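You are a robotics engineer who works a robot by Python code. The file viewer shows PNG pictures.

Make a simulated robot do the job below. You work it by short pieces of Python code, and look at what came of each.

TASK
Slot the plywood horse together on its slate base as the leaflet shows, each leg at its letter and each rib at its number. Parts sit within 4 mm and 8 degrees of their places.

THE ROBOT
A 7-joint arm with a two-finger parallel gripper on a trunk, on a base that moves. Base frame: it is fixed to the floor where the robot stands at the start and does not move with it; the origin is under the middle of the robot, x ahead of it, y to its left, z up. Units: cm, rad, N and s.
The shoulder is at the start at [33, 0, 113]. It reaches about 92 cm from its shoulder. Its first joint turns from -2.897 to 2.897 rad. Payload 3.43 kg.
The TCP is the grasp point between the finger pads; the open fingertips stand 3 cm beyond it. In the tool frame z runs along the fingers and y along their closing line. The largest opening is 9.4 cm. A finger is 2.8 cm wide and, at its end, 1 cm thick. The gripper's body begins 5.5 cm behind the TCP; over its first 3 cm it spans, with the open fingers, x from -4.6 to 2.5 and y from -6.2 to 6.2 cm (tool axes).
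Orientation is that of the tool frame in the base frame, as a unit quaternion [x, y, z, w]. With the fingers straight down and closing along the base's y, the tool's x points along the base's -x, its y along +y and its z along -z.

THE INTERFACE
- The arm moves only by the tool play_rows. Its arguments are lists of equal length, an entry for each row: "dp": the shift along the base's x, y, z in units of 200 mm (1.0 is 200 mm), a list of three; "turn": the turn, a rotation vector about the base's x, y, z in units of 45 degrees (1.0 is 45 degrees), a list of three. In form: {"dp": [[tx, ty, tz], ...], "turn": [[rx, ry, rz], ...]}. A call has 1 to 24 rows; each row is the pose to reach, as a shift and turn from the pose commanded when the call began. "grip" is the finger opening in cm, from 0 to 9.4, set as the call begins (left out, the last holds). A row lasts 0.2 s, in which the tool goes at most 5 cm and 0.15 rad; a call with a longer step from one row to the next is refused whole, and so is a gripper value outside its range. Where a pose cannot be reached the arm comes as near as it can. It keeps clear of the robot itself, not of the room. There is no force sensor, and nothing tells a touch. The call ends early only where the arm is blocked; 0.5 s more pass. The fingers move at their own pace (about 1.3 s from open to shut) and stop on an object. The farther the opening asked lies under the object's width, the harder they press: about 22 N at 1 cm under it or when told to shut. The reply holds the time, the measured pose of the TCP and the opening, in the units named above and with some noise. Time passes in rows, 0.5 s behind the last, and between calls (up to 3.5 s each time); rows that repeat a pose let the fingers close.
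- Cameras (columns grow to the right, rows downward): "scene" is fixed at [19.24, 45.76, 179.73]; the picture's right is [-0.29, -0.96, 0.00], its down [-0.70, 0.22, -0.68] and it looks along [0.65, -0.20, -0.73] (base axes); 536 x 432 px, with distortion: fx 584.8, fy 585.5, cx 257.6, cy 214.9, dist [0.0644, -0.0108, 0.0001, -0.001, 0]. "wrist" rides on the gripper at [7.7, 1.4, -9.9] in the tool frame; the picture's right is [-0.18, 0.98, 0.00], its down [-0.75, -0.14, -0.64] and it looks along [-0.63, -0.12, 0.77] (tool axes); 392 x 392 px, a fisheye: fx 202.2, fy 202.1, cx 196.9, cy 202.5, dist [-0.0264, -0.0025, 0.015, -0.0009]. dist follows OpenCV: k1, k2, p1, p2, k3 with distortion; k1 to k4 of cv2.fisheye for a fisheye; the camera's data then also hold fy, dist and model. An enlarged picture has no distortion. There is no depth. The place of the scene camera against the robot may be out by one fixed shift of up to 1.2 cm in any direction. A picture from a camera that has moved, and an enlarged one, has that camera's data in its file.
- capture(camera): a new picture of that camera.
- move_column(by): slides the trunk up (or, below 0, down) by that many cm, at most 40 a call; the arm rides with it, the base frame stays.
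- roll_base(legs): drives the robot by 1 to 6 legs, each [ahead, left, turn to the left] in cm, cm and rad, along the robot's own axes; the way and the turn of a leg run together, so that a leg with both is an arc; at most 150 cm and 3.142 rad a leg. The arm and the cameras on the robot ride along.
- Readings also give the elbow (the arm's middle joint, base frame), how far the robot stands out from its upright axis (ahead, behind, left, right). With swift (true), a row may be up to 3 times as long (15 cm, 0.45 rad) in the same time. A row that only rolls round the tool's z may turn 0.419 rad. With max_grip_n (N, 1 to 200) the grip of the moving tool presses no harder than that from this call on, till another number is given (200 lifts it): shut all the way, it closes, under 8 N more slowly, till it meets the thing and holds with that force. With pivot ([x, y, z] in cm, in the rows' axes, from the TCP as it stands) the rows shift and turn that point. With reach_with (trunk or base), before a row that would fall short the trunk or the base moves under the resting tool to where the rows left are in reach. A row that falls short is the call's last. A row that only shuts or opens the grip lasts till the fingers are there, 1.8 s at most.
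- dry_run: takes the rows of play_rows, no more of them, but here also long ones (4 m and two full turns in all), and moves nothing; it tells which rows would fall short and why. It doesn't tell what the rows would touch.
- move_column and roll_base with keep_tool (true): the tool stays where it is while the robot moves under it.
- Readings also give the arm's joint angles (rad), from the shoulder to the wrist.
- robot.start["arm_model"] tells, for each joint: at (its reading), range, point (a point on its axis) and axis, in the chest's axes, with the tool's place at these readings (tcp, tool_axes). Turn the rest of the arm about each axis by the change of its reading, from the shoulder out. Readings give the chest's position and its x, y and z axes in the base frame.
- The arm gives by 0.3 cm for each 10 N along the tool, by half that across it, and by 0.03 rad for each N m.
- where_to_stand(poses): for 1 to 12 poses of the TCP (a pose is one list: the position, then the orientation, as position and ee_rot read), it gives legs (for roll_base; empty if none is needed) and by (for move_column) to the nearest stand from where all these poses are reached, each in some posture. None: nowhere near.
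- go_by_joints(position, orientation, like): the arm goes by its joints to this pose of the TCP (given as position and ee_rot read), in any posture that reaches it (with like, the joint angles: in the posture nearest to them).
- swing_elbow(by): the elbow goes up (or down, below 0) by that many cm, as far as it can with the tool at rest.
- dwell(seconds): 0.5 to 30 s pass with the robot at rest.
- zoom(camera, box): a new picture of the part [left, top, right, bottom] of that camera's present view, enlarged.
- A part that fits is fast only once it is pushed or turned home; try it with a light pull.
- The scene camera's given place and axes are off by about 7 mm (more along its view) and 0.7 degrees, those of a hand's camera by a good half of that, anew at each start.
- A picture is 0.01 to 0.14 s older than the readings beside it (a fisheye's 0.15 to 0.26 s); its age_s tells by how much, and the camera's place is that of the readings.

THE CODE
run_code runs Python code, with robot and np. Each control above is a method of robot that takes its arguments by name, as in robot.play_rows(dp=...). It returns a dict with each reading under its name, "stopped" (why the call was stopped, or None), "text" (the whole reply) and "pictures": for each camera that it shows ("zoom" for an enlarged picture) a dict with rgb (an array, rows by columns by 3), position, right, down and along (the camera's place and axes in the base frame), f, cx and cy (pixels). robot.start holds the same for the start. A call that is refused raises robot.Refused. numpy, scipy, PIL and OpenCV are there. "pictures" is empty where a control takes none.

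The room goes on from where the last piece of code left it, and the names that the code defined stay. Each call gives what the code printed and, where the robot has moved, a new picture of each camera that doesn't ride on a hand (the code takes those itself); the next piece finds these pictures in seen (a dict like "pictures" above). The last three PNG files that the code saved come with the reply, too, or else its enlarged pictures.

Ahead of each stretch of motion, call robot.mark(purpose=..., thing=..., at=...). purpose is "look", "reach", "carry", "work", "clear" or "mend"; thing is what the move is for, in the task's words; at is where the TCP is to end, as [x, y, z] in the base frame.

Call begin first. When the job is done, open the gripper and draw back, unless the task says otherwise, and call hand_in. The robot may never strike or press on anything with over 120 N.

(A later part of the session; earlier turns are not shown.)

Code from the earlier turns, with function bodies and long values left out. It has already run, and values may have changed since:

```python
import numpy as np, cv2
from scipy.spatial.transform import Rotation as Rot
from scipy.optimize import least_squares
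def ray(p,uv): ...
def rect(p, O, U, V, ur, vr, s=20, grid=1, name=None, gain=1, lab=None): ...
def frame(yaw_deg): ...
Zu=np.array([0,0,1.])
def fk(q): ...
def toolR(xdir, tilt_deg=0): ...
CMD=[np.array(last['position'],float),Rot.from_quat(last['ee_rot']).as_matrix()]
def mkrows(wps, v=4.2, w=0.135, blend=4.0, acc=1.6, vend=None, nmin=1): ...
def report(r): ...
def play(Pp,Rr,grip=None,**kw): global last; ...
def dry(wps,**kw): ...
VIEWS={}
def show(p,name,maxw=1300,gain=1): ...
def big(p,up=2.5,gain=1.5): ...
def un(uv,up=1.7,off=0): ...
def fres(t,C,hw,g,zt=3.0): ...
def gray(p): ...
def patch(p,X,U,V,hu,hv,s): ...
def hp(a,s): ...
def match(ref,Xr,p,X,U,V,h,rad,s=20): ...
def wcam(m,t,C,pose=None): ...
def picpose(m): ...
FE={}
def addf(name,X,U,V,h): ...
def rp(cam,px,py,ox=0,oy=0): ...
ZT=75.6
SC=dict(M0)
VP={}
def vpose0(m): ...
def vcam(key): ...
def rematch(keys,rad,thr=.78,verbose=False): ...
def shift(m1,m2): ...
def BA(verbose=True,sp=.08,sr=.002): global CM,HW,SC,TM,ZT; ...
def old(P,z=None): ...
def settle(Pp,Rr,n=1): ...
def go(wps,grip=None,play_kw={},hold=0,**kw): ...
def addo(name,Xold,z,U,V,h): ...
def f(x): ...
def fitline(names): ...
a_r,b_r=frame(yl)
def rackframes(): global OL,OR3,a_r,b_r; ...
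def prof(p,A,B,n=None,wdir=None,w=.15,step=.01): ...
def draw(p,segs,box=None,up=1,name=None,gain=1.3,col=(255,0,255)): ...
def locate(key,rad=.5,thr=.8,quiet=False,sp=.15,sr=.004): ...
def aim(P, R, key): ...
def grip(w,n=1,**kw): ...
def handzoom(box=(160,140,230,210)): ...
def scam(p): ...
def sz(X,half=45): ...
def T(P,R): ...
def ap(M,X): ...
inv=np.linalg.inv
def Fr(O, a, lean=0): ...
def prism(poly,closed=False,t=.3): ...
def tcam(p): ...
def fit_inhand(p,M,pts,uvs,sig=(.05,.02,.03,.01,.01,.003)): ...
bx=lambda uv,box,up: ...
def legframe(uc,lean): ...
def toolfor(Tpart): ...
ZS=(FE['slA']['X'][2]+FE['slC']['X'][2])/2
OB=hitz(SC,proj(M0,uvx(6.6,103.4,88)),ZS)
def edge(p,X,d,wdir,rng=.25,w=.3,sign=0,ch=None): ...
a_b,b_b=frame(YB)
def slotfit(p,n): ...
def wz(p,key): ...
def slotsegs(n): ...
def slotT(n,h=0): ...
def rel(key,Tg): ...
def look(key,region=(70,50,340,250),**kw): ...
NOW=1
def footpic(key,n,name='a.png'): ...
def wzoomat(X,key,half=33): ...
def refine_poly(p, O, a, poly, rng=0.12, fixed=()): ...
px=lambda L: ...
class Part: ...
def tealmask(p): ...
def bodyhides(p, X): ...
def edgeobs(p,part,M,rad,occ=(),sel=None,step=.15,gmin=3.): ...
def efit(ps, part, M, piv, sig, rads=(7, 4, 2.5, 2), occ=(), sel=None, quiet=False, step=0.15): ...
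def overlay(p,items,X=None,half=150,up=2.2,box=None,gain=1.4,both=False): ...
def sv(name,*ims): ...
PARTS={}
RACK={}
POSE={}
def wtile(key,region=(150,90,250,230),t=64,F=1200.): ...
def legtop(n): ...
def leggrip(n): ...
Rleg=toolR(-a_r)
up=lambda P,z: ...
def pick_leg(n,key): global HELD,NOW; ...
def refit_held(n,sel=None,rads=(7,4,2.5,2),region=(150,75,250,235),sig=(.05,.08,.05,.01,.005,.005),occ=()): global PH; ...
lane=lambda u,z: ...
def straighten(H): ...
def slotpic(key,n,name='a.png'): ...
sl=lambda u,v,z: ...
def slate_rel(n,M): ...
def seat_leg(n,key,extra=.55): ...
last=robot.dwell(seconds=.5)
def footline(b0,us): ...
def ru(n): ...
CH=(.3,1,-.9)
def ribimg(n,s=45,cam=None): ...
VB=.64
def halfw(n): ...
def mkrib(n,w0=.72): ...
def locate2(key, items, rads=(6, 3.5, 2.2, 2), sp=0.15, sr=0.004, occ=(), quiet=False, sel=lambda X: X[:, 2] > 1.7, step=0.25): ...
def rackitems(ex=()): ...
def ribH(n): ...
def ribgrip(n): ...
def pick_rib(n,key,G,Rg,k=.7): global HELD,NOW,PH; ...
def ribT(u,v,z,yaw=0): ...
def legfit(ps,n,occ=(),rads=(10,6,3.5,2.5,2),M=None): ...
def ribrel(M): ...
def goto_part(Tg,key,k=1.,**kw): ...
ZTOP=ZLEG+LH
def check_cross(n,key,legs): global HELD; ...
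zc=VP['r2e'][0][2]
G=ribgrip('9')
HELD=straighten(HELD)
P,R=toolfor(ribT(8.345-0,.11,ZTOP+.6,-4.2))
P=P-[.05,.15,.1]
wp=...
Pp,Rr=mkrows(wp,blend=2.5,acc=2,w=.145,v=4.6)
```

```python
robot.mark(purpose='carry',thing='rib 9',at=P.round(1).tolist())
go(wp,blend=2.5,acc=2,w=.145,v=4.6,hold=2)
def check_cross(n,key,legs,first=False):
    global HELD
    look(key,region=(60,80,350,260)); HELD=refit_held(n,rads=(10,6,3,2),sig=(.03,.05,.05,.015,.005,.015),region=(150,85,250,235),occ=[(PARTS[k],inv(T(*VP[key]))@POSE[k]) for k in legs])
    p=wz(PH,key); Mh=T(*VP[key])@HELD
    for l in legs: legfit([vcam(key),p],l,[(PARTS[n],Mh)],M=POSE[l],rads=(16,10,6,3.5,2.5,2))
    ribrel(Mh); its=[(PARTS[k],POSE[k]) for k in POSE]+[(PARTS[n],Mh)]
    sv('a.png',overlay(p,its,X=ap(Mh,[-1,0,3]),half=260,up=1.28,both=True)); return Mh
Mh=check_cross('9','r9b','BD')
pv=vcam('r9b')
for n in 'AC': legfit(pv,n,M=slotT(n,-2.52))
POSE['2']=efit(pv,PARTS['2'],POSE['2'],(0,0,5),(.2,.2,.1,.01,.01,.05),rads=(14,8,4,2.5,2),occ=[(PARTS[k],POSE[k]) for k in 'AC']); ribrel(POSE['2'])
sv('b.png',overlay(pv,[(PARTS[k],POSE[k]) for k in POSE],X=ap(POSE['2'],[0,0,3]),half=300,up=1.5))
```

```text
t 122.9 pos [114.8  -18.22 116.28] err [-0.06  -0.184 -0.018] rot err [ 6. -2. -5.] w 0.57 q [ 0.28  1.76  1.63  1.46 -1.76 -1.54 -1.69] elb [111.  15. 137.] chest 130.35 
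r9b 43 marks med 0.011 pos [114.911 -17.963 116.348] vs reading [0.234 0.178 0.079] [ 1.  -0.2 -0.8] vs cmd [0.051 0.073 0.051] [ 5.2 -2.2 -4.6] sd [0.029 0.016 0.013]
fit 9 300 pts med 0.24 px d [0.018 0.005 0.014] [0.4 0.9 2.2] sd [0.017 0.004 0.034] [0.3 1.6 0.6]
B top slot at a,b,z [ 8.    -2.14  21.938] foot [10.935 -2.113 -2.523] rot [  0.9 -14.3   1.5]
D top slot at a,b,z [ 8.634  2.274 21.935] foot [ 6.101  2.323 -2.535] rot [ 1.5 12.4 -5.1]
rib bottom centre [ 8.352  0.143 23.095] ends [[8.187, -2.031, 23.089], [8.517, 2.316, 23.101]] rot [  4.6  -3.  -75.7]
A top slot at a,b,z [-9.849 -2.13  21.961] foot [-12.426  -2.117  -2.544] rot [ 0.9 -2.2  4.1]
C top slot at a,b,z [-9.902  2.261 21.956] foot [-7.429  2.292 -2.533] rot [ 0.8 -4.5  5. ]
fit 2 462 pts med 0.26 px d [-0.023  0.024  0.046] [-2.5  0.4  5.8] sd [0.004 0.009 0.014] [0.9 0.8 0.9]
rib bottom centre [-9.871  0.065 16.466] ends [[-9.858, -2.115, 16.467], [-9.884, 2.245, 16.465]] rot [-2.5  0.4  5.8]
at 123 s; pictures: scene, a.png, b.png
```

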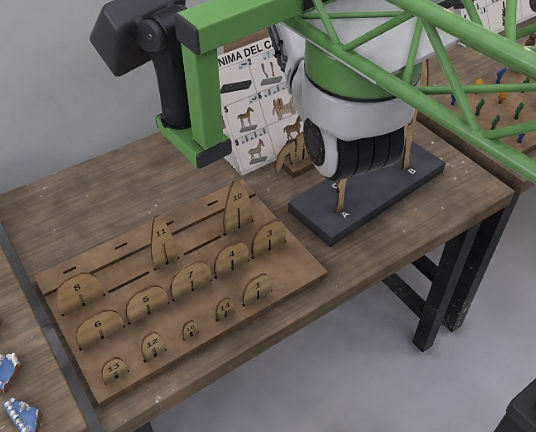

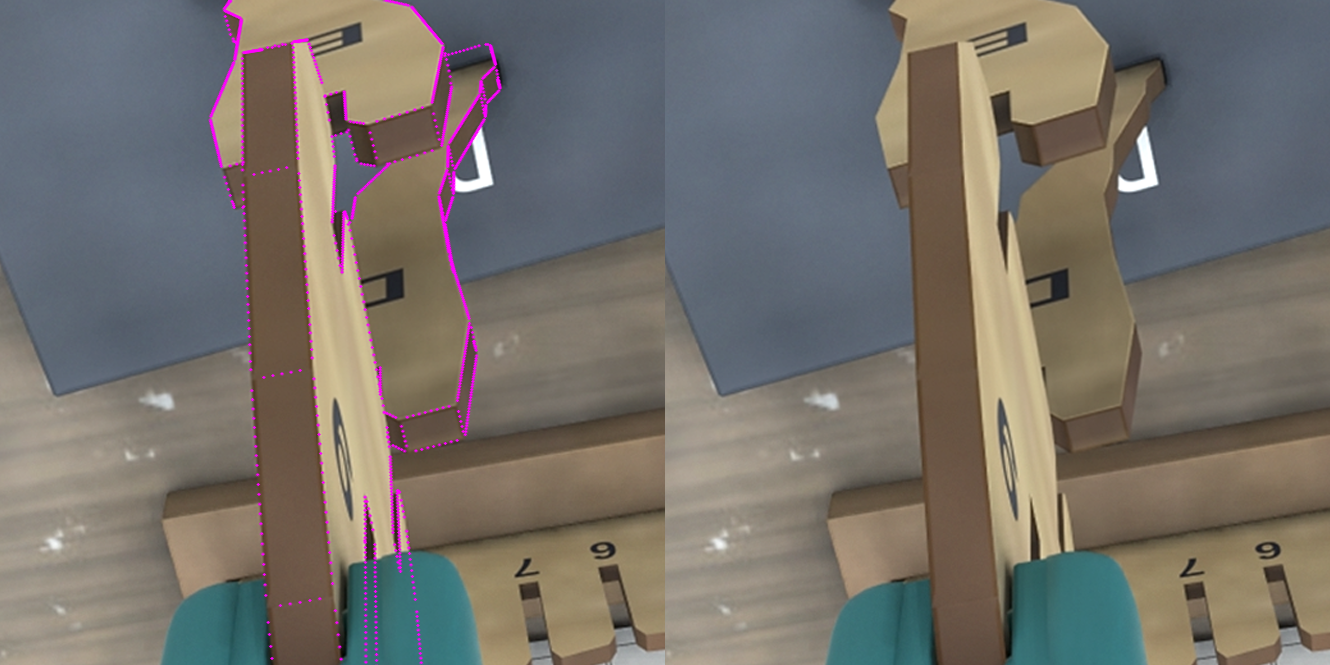

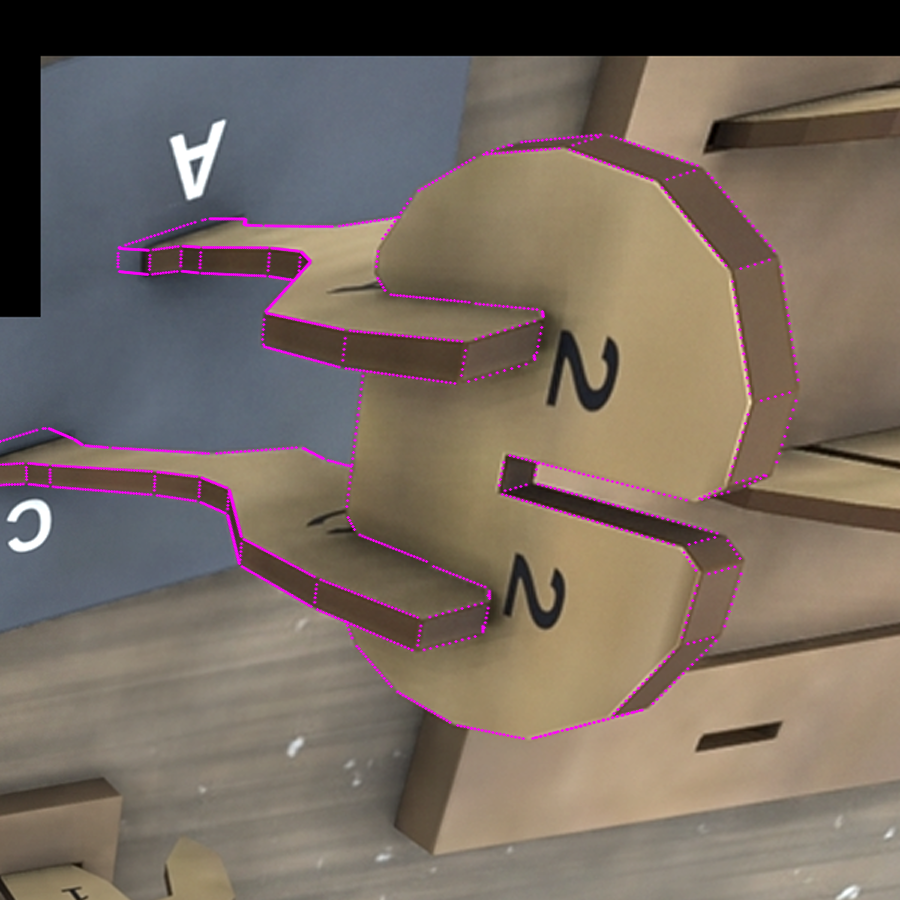

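```python
P,R=goto_part(ribT(8.32,.07,ZTOP-3.0,-3.9),'r9b',k=.7)
robot.mark(purpose='work',thing='rib 9',at=(P-3.1*Zu).round(1).tolist())
go([(up(P,CMD[0][2]-.4),R,.35),(P,R,.55)],blend=0,hold=2)
Mh=check_cross('9','r9c','BD')
```

```text
t 124.8 pos [114.77 -18.01 112.69] err [-0.044 -0.071 -0.059] rot err [-3.  1. -5.] w 0.57 q [ 0.28  1.72  1.67  1.48 -1.73 -1.49 -1.7 ] elb [112.  14. 135.] chest 129.98 
r9c 39 marks med 0.010 pos [114.863 -17.849 112.788] vs reading [0.141 0.18  0.007] [ 3.7 -0.7  1.2] vs cmd [0.049 0.09  0.039] [ 0.6  0.4 -2.1] sd [0.026 0.022 0.013]
fit 9 264 pts med 0.24 px d [ 0.019 -0.002  0.021] [ 0.2  2.4 -0.6] sd [0.018 0.005 0.036] [0.4 1.6 0.7]
B top slot at a,b,z [ 8.012 -2.134 21.938] foot [10.936 -2.115 -2.523] rot [  0.6 -13.9   1.4]
D top slot at a,b,z [ 8.646  2.282 21.947] foot [ 6.105  2.319 -2.523] rot [ 1.1 12.8 -4.3]
rib bottom centre [ 8.316  0.04  19.555] ends [[8.169, -2.135, 19.567], [8.463, 2.215, 19.544]] rot [ -1.9   5.3 -67.5]
at 125 s; pictures: scene, a.png
```

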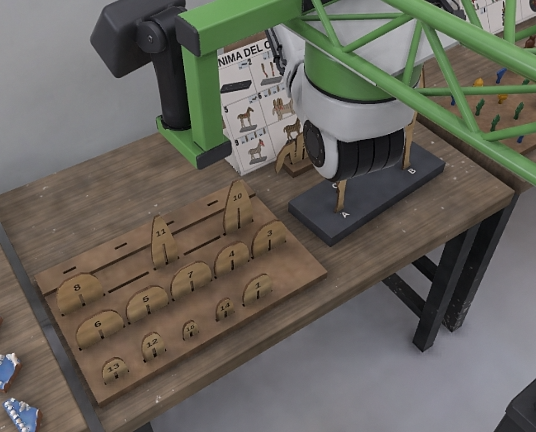

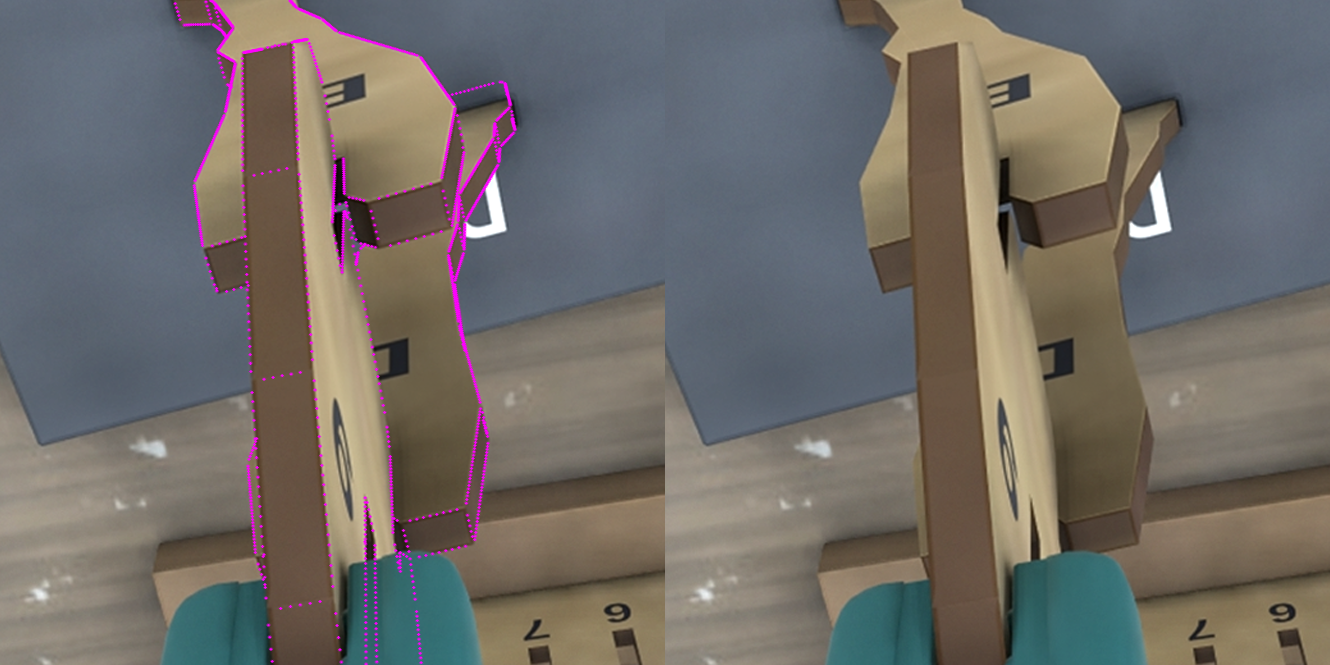

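```python
W=[goto_part(ribT(8.32,.06,ZTOP-d,y),'r9c',k=.9)+(v,) for d,y,v in((3.8,-3.3,.35),(4.7,-.4,.4),(5.95,0,.5),(6.55,0,.3))]
go(W,blend=0,hold=2)
Mh=check_cross('9','r9d','BD')
```

```text
t 127.5 pos [114.64 -18.07 109.58] err [-0.142 -0.089  0.403] rot err [-3.  0.  1.] w 0.57 q [ 0.28  1.69  1.71  1.48 -1.69 -1.44 -1.78] elb [112.  15. 134.] chest 129.9 
r9d 35 marks med 0.009 pos [114.842 -17.822 109.693] vs reading [0.301 0.174 0.083] [ 1.3 -3.5 -0.2] vs cmd [0.06  0.158 0.515] [-2.2 -2.6  1.2] sd [0.024 0.021 0.012]
fit 9 214 pts med 0.22 px d [ 0.007 -0.002 -0.006] [ 0.3  0.5 -0.3] sd [0.018 0.005 0.038] [0.4 1.6 0.7]
B top slot at a,b,z [ 8.285 -2.044 21.941] foot [10.934 -2.109 -2.552] rot [-2.9 -2.6  2.1]
D top slot at a,b,z [ 8.282  2.348 21.98 ] foot [ 6.115  2.308 -2.526] rot [-2.2 -2.5 -6.5]
rib bottom centre [ 8.301  0.128 16.454] ends [[8.307, -2.052, 16.451], [8.295, 2.308, 16.457]] rot [-3.3 -1.3  2.8]
at 128 s; pictures: scene, a.png
```

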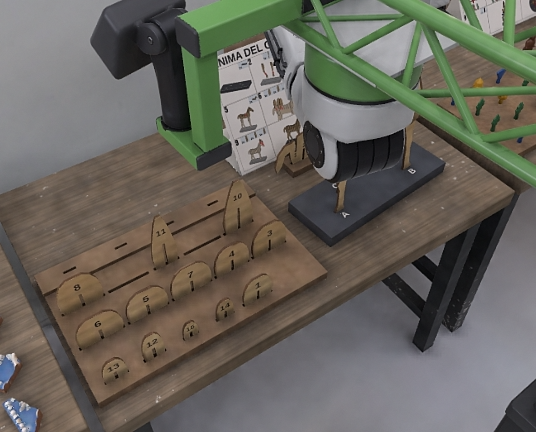

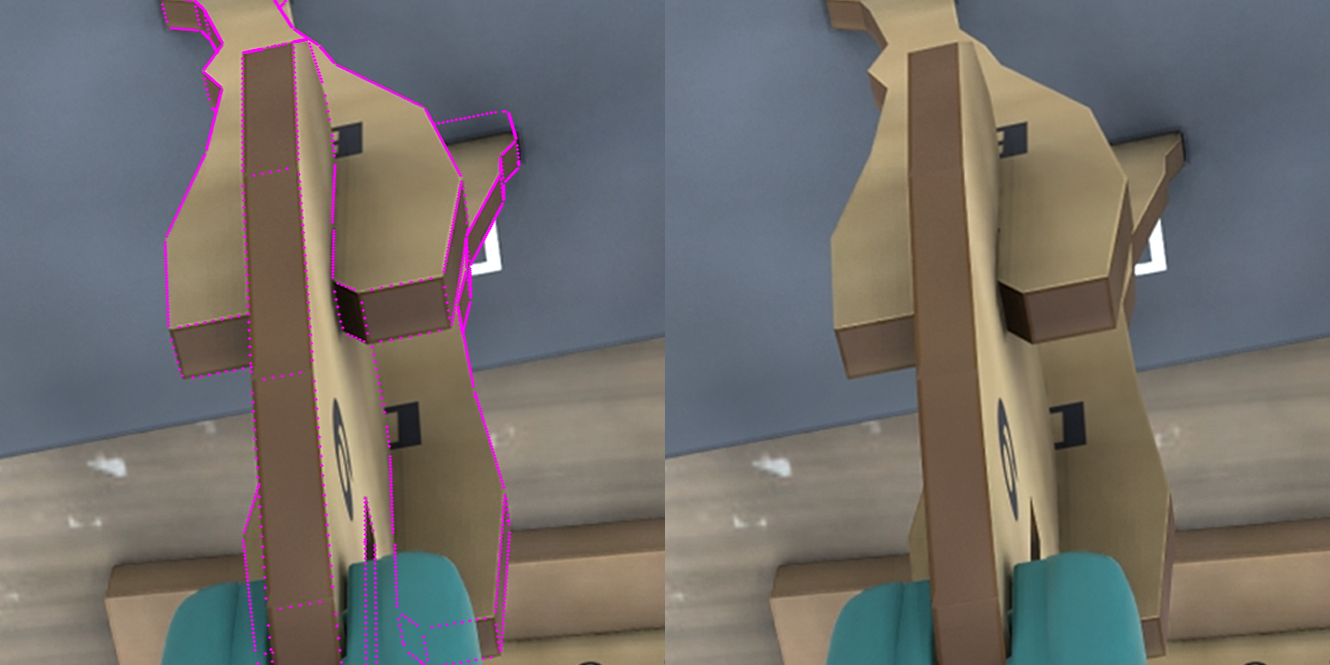

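```python
POSE['9']=ribT(8.31,.1,ZS+16.46)
robot.mark(purpose='clear',thing='rib 9',at=up(CMD[0],115).round(1).tolist())
play(np.array([CMD[0]+.3*Zu]*3),np.array([CMD[1]]*3),grip=1.8)
good=[k for k in('c4','c5','c9','c10','d2','d4','a2','b2','b5','r2b','r2c','r9b','r9c') if k in VP]
for n,F in FE.items():
    if n[:2] in('sp','sl') or n[0]=='L':
        ob=[(vcam(k),F['obs'][k]) for k in good if k in F['obs']]
        if len(ob)>=2:
            d=ray(SC,F['uv']); o=SC['position']; t0=(F['X']-o)@d
            s=least_squares(lambda t:np.concatenate([np.cross(ray(p,uv),o+t[0]*d-p['position']) for p,uv in ob])/.02,[t0],loss='cauchy'); F['X']=o+s.x[0]*d
            if n[0]=='s': print(n,len(ob),F['X'],round(s.x[0]-t0,3),np.abs(s.fun).mean().round(2))
spl=[n for n in FE if n[:2]=='sp' and sum(k in FE[n]['obs'] for k in good)>=2]; ys,cs,res,_=fitline(spl); print(ys,res)
a_s,b_s=frame(ys); OS=up(cs,ZT); OS=OS+a_s*((FE['sp2']['X']-OS)@a_s)
_=rect(SC,OS,a_s,Zu,(-10,14),(0,14),s=55,grid=.5,lab=1,name='a.png'); _=rect(SC,OS,a_s,Zu,(13,37.5),(1,25.5),s=48,grid=.5,lab=1,name='b.png')
```

```text
t 128.4 pos [114.73 -18.07 109.54] err [-0.052 -0.089  0.063] rot err [-3.  0.  1.] w 1.77 q [ 0.28  1.69  1.71  1.48 -1.69 -1.44 -1.78] elb [112.  15. 134.] chest 129.88 
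slA 9 [103.209  -0.321  79.56 ] -0.006 0.21
slB 8 [111.966 -21.831  79.563] -0.014 0.15
slC 6 [112.929  -1.724  79.555] -0.005 0.09
slD 7 [117.97  -14.231  79.557] -0.005 0.26
sp3 7 [126.7    -0.495  80.843] 0.01 0.17
sp4 13 [127.461  -3.018  80.506] -0.005 0.22
sp7 13 [129.677 -10.43   80.674] -0.032 0.21
sp8 11 [130.432 -12.957  81.17 ] -0.021 0.17
sp9 10 [131.188 -15.479  84.412] -0.005 0.17
sp11 5 [132.683 -20.459  87.152] 0.621 0.18
16.67226483715296 [-0.002  0.003 -0.    -0.002 -0.002  0.002]
at 129 s; pictures: scene, a.png, b.png
```

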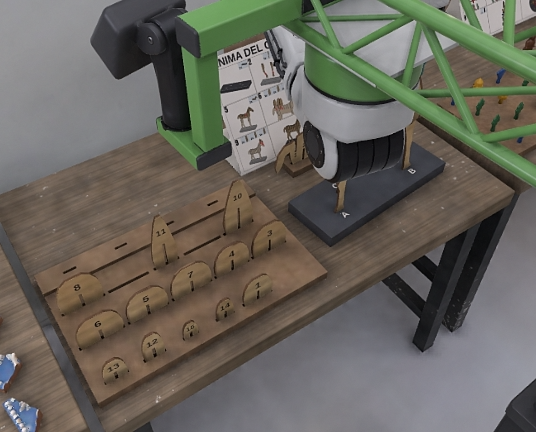

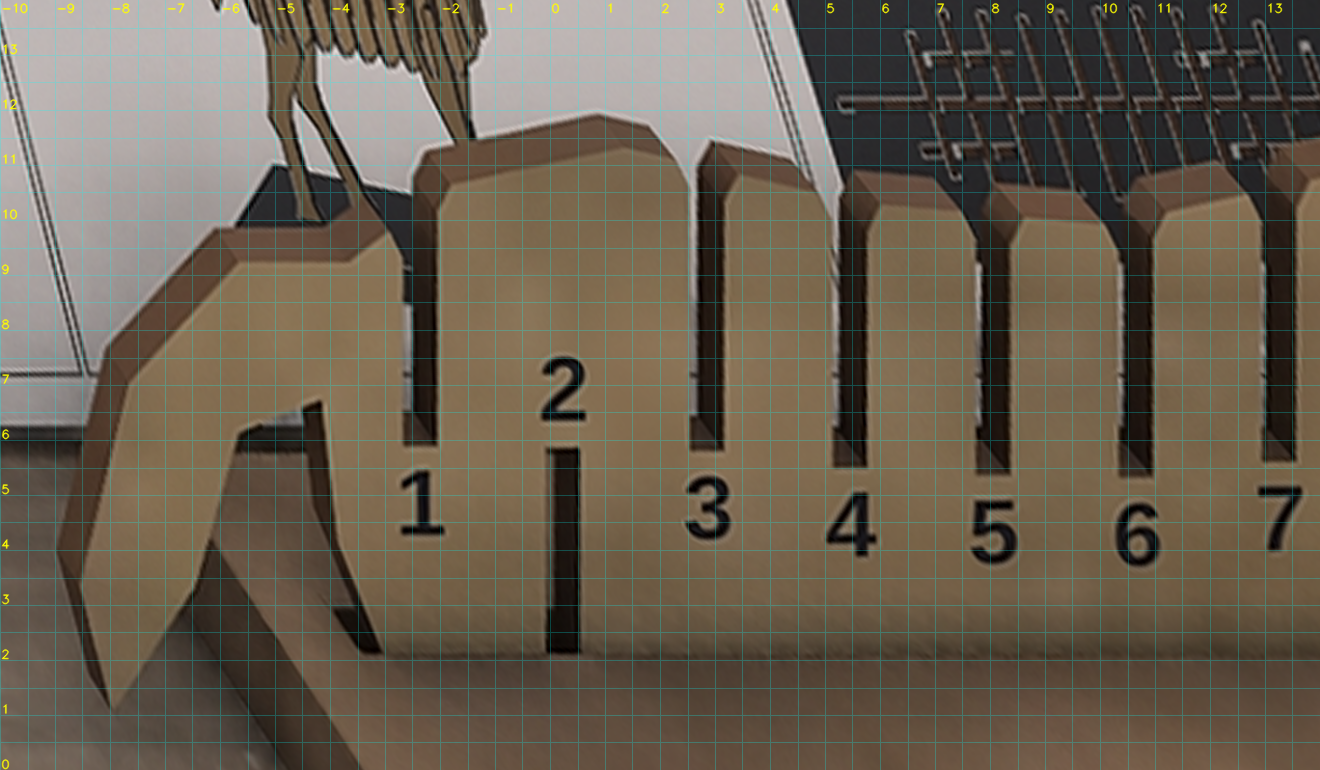

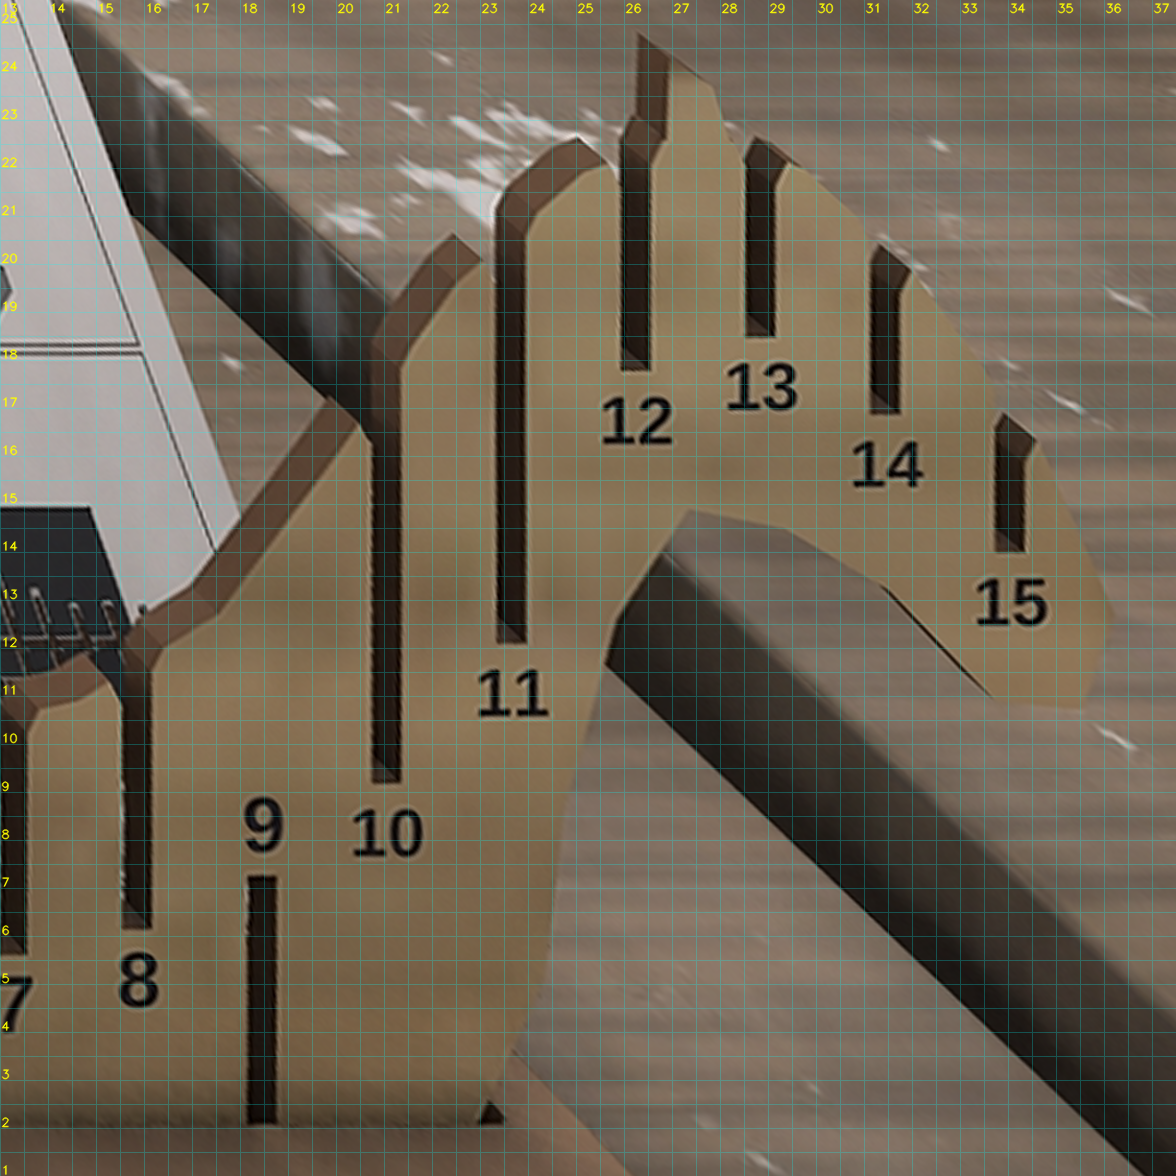

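```python
pa=lambda L:[(-10+x/55,14-y/55) for x,y in L]; pb=lambda L:[(13+x/48,25.5-y/48) for x,y in L]
rs=pa([(381,650),(338,545),(322,400),(238,435),(197,590),(112,710),(80,583),(129,381),(238,262),(349,262),(388,231),(403,258),(403,446),(437,446),(437,212),(452,184),(623,147),(672,156),(690,188),(690,451),(724,451),(724,204),(739,174),(814,190),(833,220),(833,468),(867,468),(867,235),(881,204),(959,211),(976,240),(976,474),(1010,474),(1010,247),(1024,218),(1102,222),(1119,250),(1119,477),(1153,477),(1153,241),(1167,212),(1246,194),(1262,220),(1262,462),(1296,462),(1296,207)])+pb([(38,708),(84,701),(106,681),(122,706),(122,929),(152,929),(152,671),(165,645),(220,612),(358,423),(371,442),(371,783),(401,783),(401,368),(415,342),(464,276),(481,259),(496,282),(496,643),(526,643),(526,236),(539,212),(568,181),(605,162),(620,186),(620,371),(650,371),(650,163),(666,140),(669,58),(714,87),(730,142),(745,165),(745,337),(775,337),(775,187),(789,163),(808,171),(856,219),(870,243),(870,414),(900,414),(900,294),(913,270),(930,288),(980,360),(994,385),(994,552),(1024,552),(1024,462),(1038,438),(1090,546),(1114,615),(1084,708),(992,696),(886,588),(792,529),(689,509),(617,618),(568,820),(543,981),(478,1123)])
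SP=refine_poly(SC,OS,a_s,rs,rng=.09)
SU={};SV={}
for k in range(1,16):
    u0=.24+2.6*(k-2)
    if k in(2,9):
        v=5.85 if k==2 else 7.25; SV[k]=v-edge(SC,OS+u0*a_s+v*Zu,-Zu,a_s,.2,.15,-1,CH); vq=v-1
    else:
        i=np.nonzero(np.abs(SP[:,0]-u0)<.4)[0]; i=i[SP[i,1]>5]; i=i[SP[i,1]>{11:12,12:17,13:18,14:16,15:13.5}.get(k,0)]; SV[k]=np.sort(SP[i,1])[:2].mean(); vq=SV[k]+1.2
    l=u0-.31+edge(SC,OS+(u0-.31)*a_s+vq*Zu,a_s,Zu,.15,.4,-1,CH); r=u0+.31-edge(SC,OS+(u0+.31)*a_s+vq*Zu,-a_s,Zu,.15,.4,-1,CH); SU[k]=(l+r)/2
    print(k,round(SU[k]-2.6*(k-2),3),round(r-l,3),round(SV[k],3))
u2=SU[2]
def bslot(k): u=SU[k]; return [(u+.62,VB),(u+.313,VB+.55),(u+.313,SV[k]),(u-.313,SV[k]),(u-.313,VB+.55),(u-.62,VB)]
poly=np.vstack([SP,[(21.6,VB)],bslot(9),bslot(2),[(-2.0,VB)]])-[u2,VB]
PARTS['S']=Part('S',poly); RACK['S']=Fr(OS+u2*a_s+.3*b_s+VB*Zu,a_s)
pv=vcam('b2'); M=efit([vcam('b2'),vcam('a2'),vcam('r9b')],PARTS['S'],RACK['S'],(12,0,2),(.1,.1,.1,.005,.003,.003),sel=lambda X:X[:,2]>1.7,rads=(5,3,2),occ=[(PARTS[k],POSE[k]) for k in 'ABCD'])
sv('a.png',overlay(pv,[(PARTS['S'],M)],box=(1100,0,1800,1350),up=.9)); sv('b.png',overlay(SC,[(PARTS['S'],RACK['S'])],X=ap(RACK['S'],[14,0,10]),half=480,up=1.3))
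```

```text
1 0.225 0.622 5.896
2 0.29 0.49 5.86
3 0.3 0.51 5.809
4 0.292 0.518 5.502
5 0.293 0.526 5.367
6 0.275 0.551 5.327
7 0.274 0.569 5.61
8 0.26 0.581 6.141
9 0.25 0.609 7.265
10 0.243 0.607 9.183
11 0.247 0.615 12.099
12 0.236 0.619 17.782
13 0.23 0.62 18.475
14 0.228 0.615 16.87
15 0.226 0.63 13.99
fit S 4221 pts med 0.29 px d [ 0.028  0.045 -0.03 ] [1.9 0.8 0.8] sd [0.002 0.003 0.003] [0.4 0.2 0.2]
at 129 s; pictures: a.png, b.png
```

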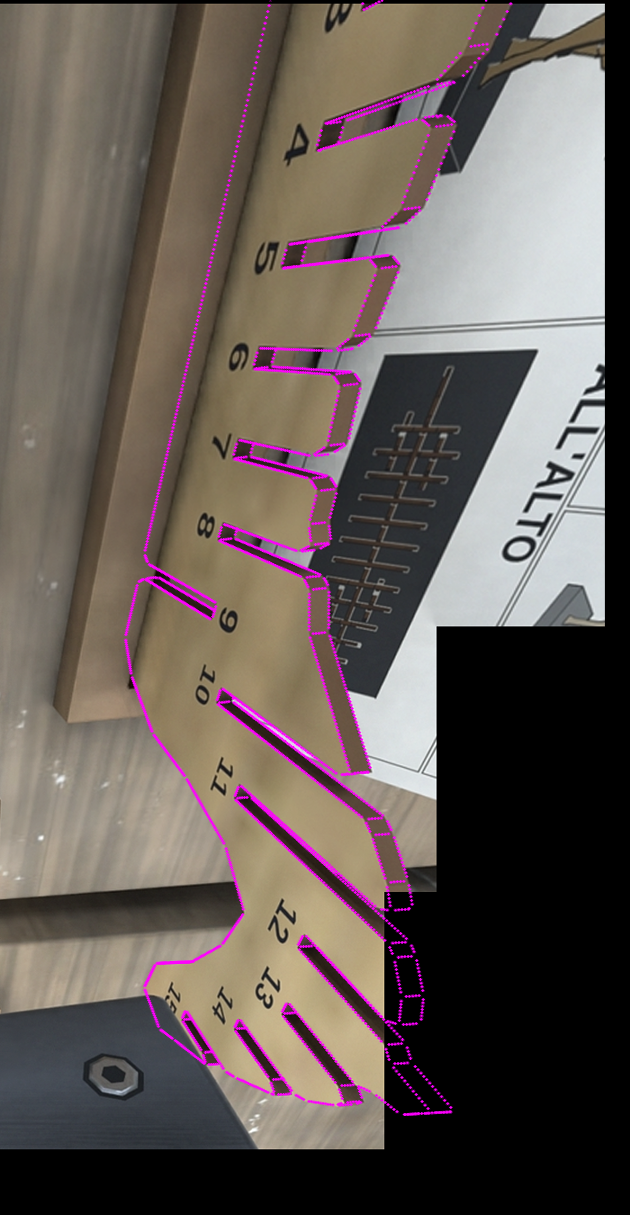

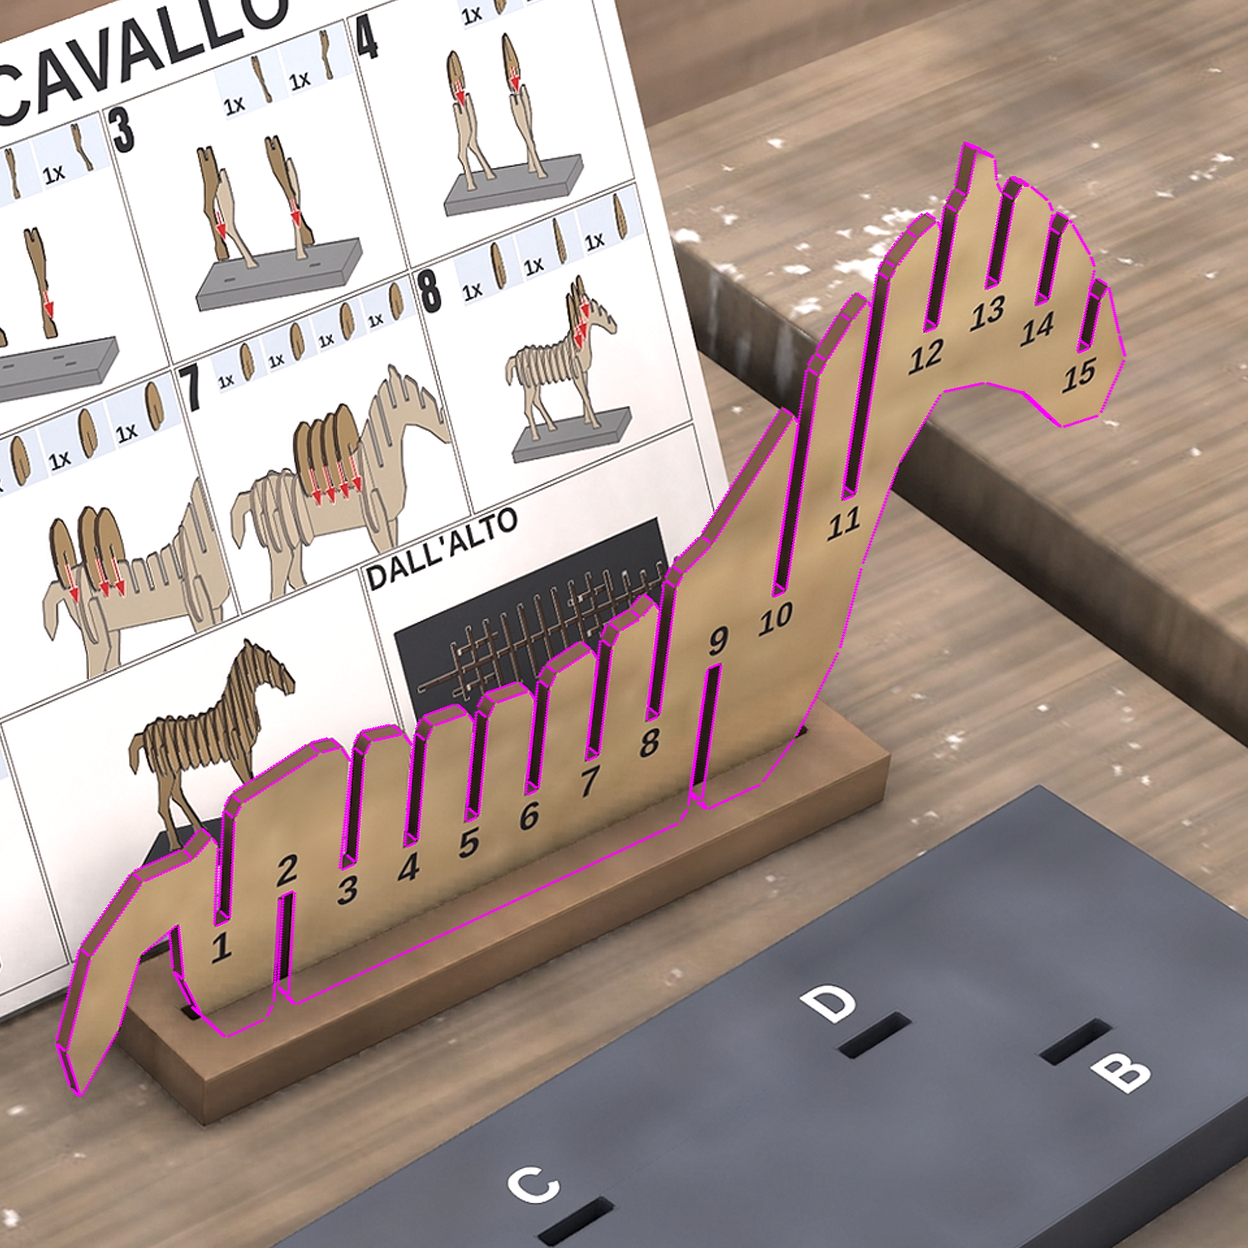

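```python
SU={k:.235+2.6*(k-2) for k in range(1,16)}; u2=SU[2]; SP2=SP.copy()
for k in SU:
    if k in(2,9): continue
    i=np.nonzero((np.abs(np.abs(SP[:,0]-SU[k])-.313)<.14)&(SP[:,1]>SV[k]-.2))[0]; SP2[i,0]=SU[k]+.313*np.sign(SP[i,0]-SU[k]); print(k,len(i),end='; ')
poly=np.vstack([SP2,[(21.6,VB)],bslot(9),bslot(2),[(-2.0,VB)]])-[u2,VB]
PARTS['S']=Part('S',poly); RACK['S']=Fr(OS+u2*a_s+.3*b_s+VB*Zu,a_s)
mo=cv2.moments(poly.astype(np.float32)); print('area',mo['m00'],'com',mo['m10']/mo['m00'],mo['m01']/mo['m00']); print(poly[(poly[:,0]>9)&(poly[:,0]<16)&(poly[:,1]>8)])
Rsp=toolR(-a_s); G=ap(RACK['S'],[13.0,0,10.75]); print(G)
robot.mark(purpose='reach',thing='spine',at=G.round(1).tolist())
wp=[(CMD[0]+5*Zu,None,2.2),(up(G,112)-2*b_s,Rot.from_euler('z',.5).as_matrix()@Rsp,4.6),(up(G,101),Rsp,4.6),(G+4.3*Zu,Rsp,2)]
Pp,Rr=mkrows(wp,blend=2.,acc=2,w=.145,v=4.6); print(np.c_[ap(inv(Fr(up(OB,0),a_b)),Pp),np.degrees(np.arctan2(Rr[:,1,0],Rr[:,0,0]))%360].round(0).tolist()); dry(wp,blend=2.,acc=2,w=.145,v=4.6)
```

```text
1 4; 3 4; 4 4; 5 4; 6 4; 7 4; 8 4; 10 4; 11 4; 12 4; 13 4; 14 4; 15 4; area 377.7874719366984 com 14.446357374715628 8.089166107656348
[[ 9.823  9.285]
 [10.087  8.725]
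 [10.713  8.996]
 [10.962  9.508]
 [12.421  9.84 ]
 [12.687  9.301]
 [13.313  9.548]
 [13.582 10.119]
 [14.487 10.257]
 [14.984 10.709]
 [15.287 10.23 ]
 [15.913 10.877]]
[129.967 -10.353  87.517]
[[8.0, -0.0, 111.0, 202.0], [8.0, -0.0, 113.0, 202.0], [8.0, 0.0, 114.0, 199.0], [8.0, 2.0, 114.0, 193.0], [8.0, 4.0, 114.0, 184.0], [8.0, 6.0, 114.0, 176.0], [8.0, 7.0, 113.0, 168.0], [7.0, 9.0, 113.0, 160.0], [7.0, 11.0, 113.0, 152.0], [7.0, 13.0, 112.0, 144.0], [7.0, 15.0, 112.0, 136.0], [7.0, 15.0, 109.0, 128.0], [7.0, 16.0, 106.0, 120.0], [7.0, 16.0, 103.0, 112.0], [7.0, 17.0, 101.0, 108.0], [7.0, 17.0, 99.0, 107.0], [7.0, 17.0, 97.0, 107.0], [7.0, 17.0, 95.0, 107.0], [7.0, 17.0, 93.0, 107.0], [7.0, 17.0, 92.0, 107.0]]
20 rows: every row is in reach
at 129 s; pictures: scene
```

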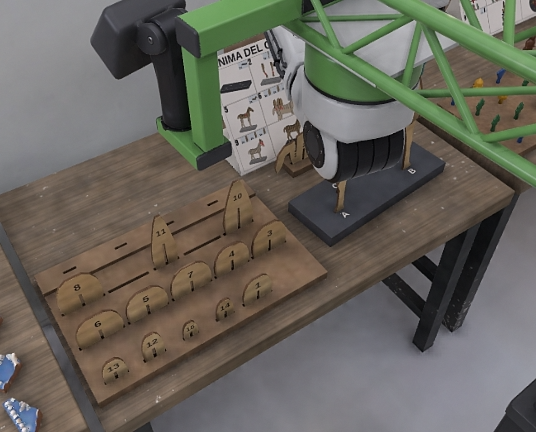

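```python
def armclear(P,R,q=None,verbose=True):
    S=np.array(last['chest position']); hd=np.arctan2(last['chest axes'][0][1],last['chest axes'][0][0]); q=np.array(last['joint angles']) if q is None else q
    Rb=Rot.from_euler('z',hd).as_matrix(); Pc=Rb.T@(np.asarray(P)-S); Rc=Rb.T@R
    s=least_squares(lambda x:np.r_[fk(x)[0]-Pc,30*Rot.from_matrix(fk(x)[1]@Rc.T).as_rotvec(),.3*(x-q)],q); pts=fk(s.x)[2]@Rb.T+S
    H=np.vstack([ap(POSE[k],PARTS[k].samples(1.)[0]) for k in POSE]); out=[]
    for i,j in((1,3),(3,4),(4,5),(5,6)):
        A,B=pts[i],pts[j]; t=np.clip((H-A)@(B-A)/((B-A)@(B-A)),0,1); out.append(np.linalg.norm(A+t[:,None]*(B-A)-H,axis=1).min())
    if verbose: print('q',s.x.round(2),'elbow',pts[3].round(0),'axis distance to horse',np.round(out,1))
    return s.x,min(out)
q,d=armclear(G,Rsp)
if d>10:
    go(wp,blend=2.,hold=2,acc=2,w=.145,v=4.6)
    look('s1',region=(60,30,350,260)); pv=vcam('s1')
    M=efit(pv,PARTS['S'],RACK['S'],(12,0,8),(.1,.1,.1,.005,.003,.003),sel=lambda X:X[:,2]>1.7,rads=(6,3,2))
    show(VIEWS['s1'],'a.png')
```

```text
q [ 0.32  1.32  1.84  0.79 -1.58 -1.2   0.48] elbow [110.  13. 120.] axis distance to horse [19.1 16.4 13.8 12.1]
t 133.0 pos [129.77 -10.49  91.67] err [-0.197 -0.137 -0.147] rot err [2. 6. 0.] w 1.77 q [ 0.27  1.36  1.76  0.89 -1.53 -1.3   0.44] elb [111.  15. 121.] chest 129.66 
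s1 10 marks med 0.008 pos [129.889 -10.226  91.836] vs reading [0.059 0.216 0.137] [-0.4  0.9 -0.4] vs cmd [-0.078  0.127  0.019] [1.7 6.1 1.2] sd [0.025 0.011 0.014]
fit S 700 pts med 0.24 px d [0.033 0.021 0.003] [-0.5  1.  -0.7] sd [0.001 0.001 0.008] [0.5 0.7 0.2]
at 133 s; pictures: scene, a.png
```

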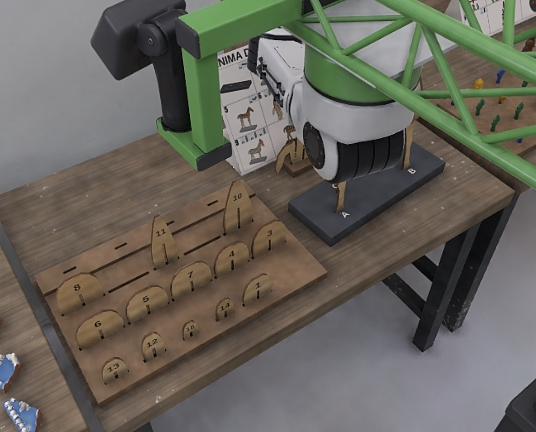

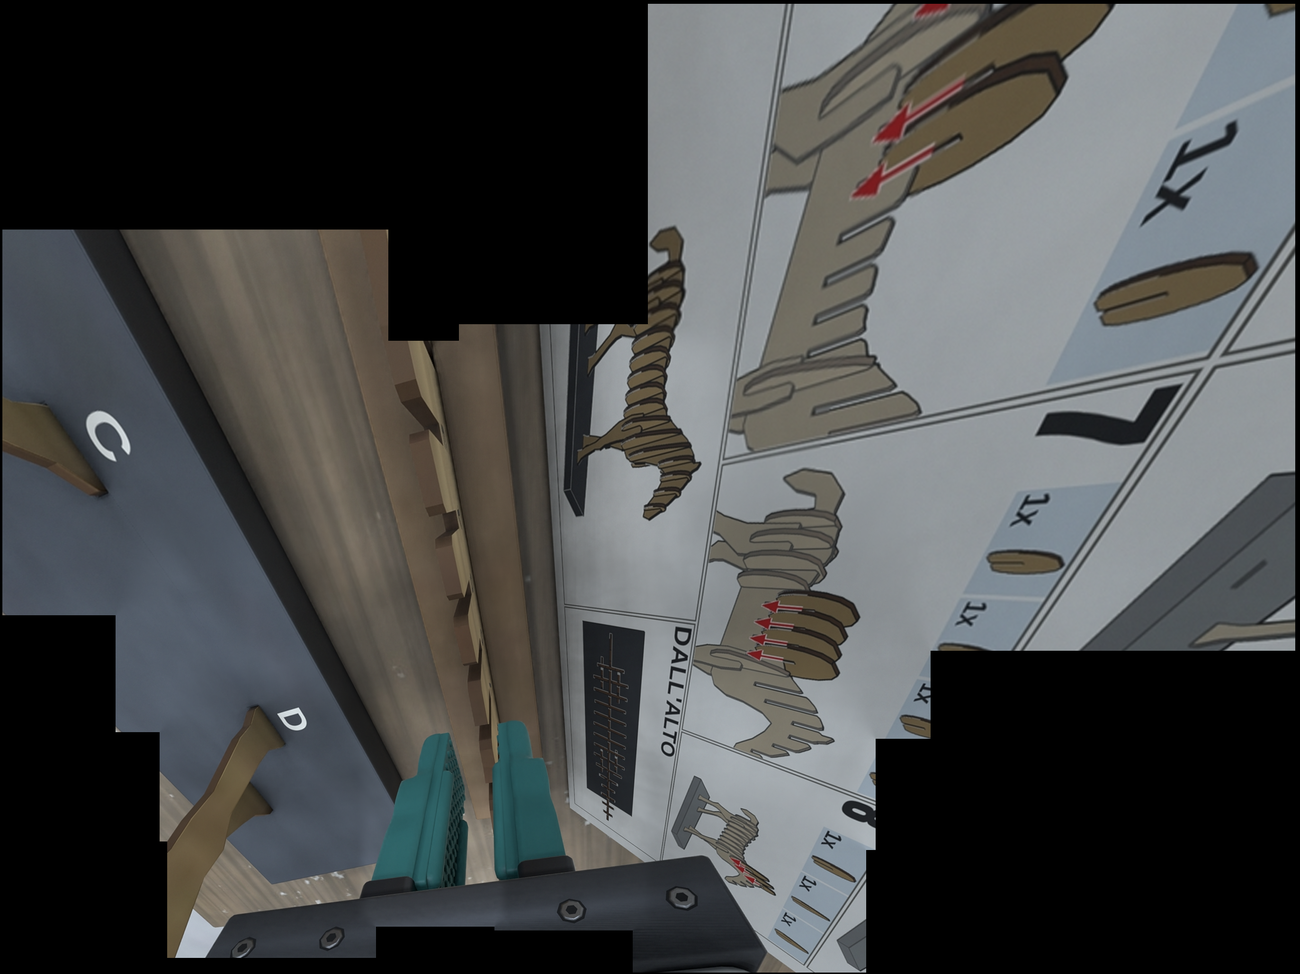

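```python
RACK['S']=M; G=ap(RACK['S'],[13.0,0,10.7]); Pv,Rv=VP['s1']; Pc,Rc=VIEWS['s1']['cmd']
Rk=Rot.from_rotvec(.5*Rot.from_matrix(Rc@Rv.T).as_rotvec()).as_matrix()
go([(G+.7*(Pc-Pv),Rk@Rsp)],v=2.0); grip(0); NOW+=1
for f_ in FE:
    if f_[:2]=='sp': FE[f_]['gone']=NOW
look('sg',region=(60,30,350,260)); HELD=inv(T(*VP['sg']))@RACK['S']; print(ap(inv(HELD),[0,0,0]))
HELD=refit_held('S',sel=lambda X:X[:,2]>1.7,rads=(14,8,4,2.5,2),sig=(.05,.15,.05,.015,.003,.01),region=(150,10,250,235)); print(HELD[:3])
sv('a.png',overlay(PH,[(PARTS['S'],HELD)],box=(50,0,650,PH['rgb'].shape[0]),up=.6,both=True))
```

```text
t 134.1 pos [129.74 -10.35  87.61] err [-0.313  0.12   0.154] rot err [-3. -2.  1.] w 1.77 q [ 0.31  1.3   1.78  0.8  -1.52 -1.23  0.48] elb [110.  14. 119.] chest 130.0 
t 134.8 pos [129.74 -10.36  87.57] err [-0.313  0.11   0.114] rot err [-2. -0.  1.] w 0.58 q [ 0.31  1.3   1.78  0.8  -1.52 -1.23  0.48] elb [110.  14. 119.] chest 130.0 
sg 4 marks med 0.019 pos [129.991 -10.332  87.59 ] vs reading [ 0.168  0.036 -0.019] [ 0.3 -1.8  1. ] vs cmd [-0.062  0.138  0.134] [-0.5 -1.5  1.9] sd [0.042 0.022 0.022]
[12.951  0.007 10.821]
fit S 549 pts med 0.25 px d [0.002 0.017 0.013] [-1.9 -0.3  0.3] sd [0.002 0.002 0.005] [0.3 0.4 0.2]
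[[-1.    -0.002 -0.003 12.985]
 [-0.002  1.     0.006 -0.037]
 [ 0.003  0.006 -1.    10.765]]
at 135 s; pictures: scene, a.png
```

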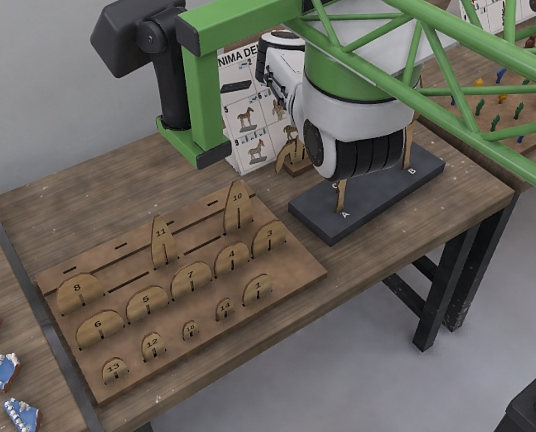

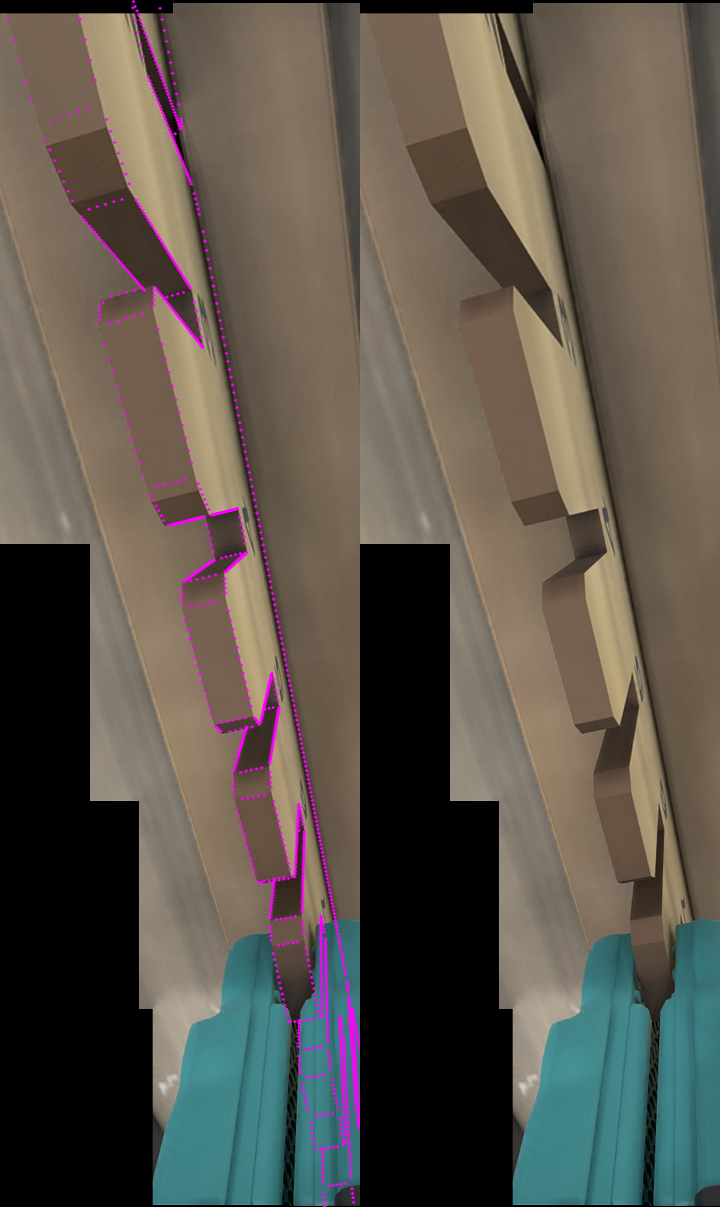

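```python
Hs=HELD.copy(); HELD=straighten(HELD)
Z9=ZS+16.46; T9=Z9+ribH('9')
def spineT(u,v,z,yaw=0): return Fr(sl(u,v,z),Rot.from_euler('z',yaw,degrees=True).apply(a_b))
P,R=toolfor(spineT(-9.88,.09,T9+1.2)); P=P-[.03,.1,0]; print(P)
robot.mark(purpose='carry',thing='spine',at=P.round(1).tolist())
wp=[(CMD[0]+3.5*Zu,None,1.4),(up(CMD[0],P[2]+2),None,4.),(P+2*Zu,R,3.5),(P,R,1.2)]
dry(wp,blend=2.,acc=1.3)
go(wp,blend=2.,acc=1.3,hold=2)
look('s2',region=(60,20,350,260)); show(VIEWS['s2'],'a.png')
HELD=refit_held('S',rads=(14,8,4,2.5,2),sig=(.05,.05,.05,.015,.01,.01),region=(150,10,250,235)); print(HELD[:3])
```

```text
[112.948 -13.08  121.298]
19 rows: every row is in reach
t 139.1 pos [112.87 -13.   121.29] err [-0.078  0.08  -0.008] rot err [ 4.  6. -1.] w 0.58 q [ 0.14  1.81  1.51  1.61 -1.82 -1.62 -0.22] elb [110.  20. 139.] chest 130.04 
s2 45 marks med 0.014 pos [112.981 -12.912 121.433] vs reading [0.114 0.047 0.109] [ 1.4 -1.   0.4] vs cmd [0.033 0.168 0.135] [5.3 4.4 0.3] sd [0.033 0.021 0.009]
fit S 693 pts med 0.25 px d [0.002 0.017 0.004] [-1.3 -0.6  1.3] sd [0.002 0.001 0.005] [0.1 0.4 0.1]
[[-1.     0.001 -0.003 12.976]
 [ 0.001  1.     0.001 -0.016]
 [ 0.003  0.001 -1.    10.768]]
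at 139 s; pictures: scene, a.png
```

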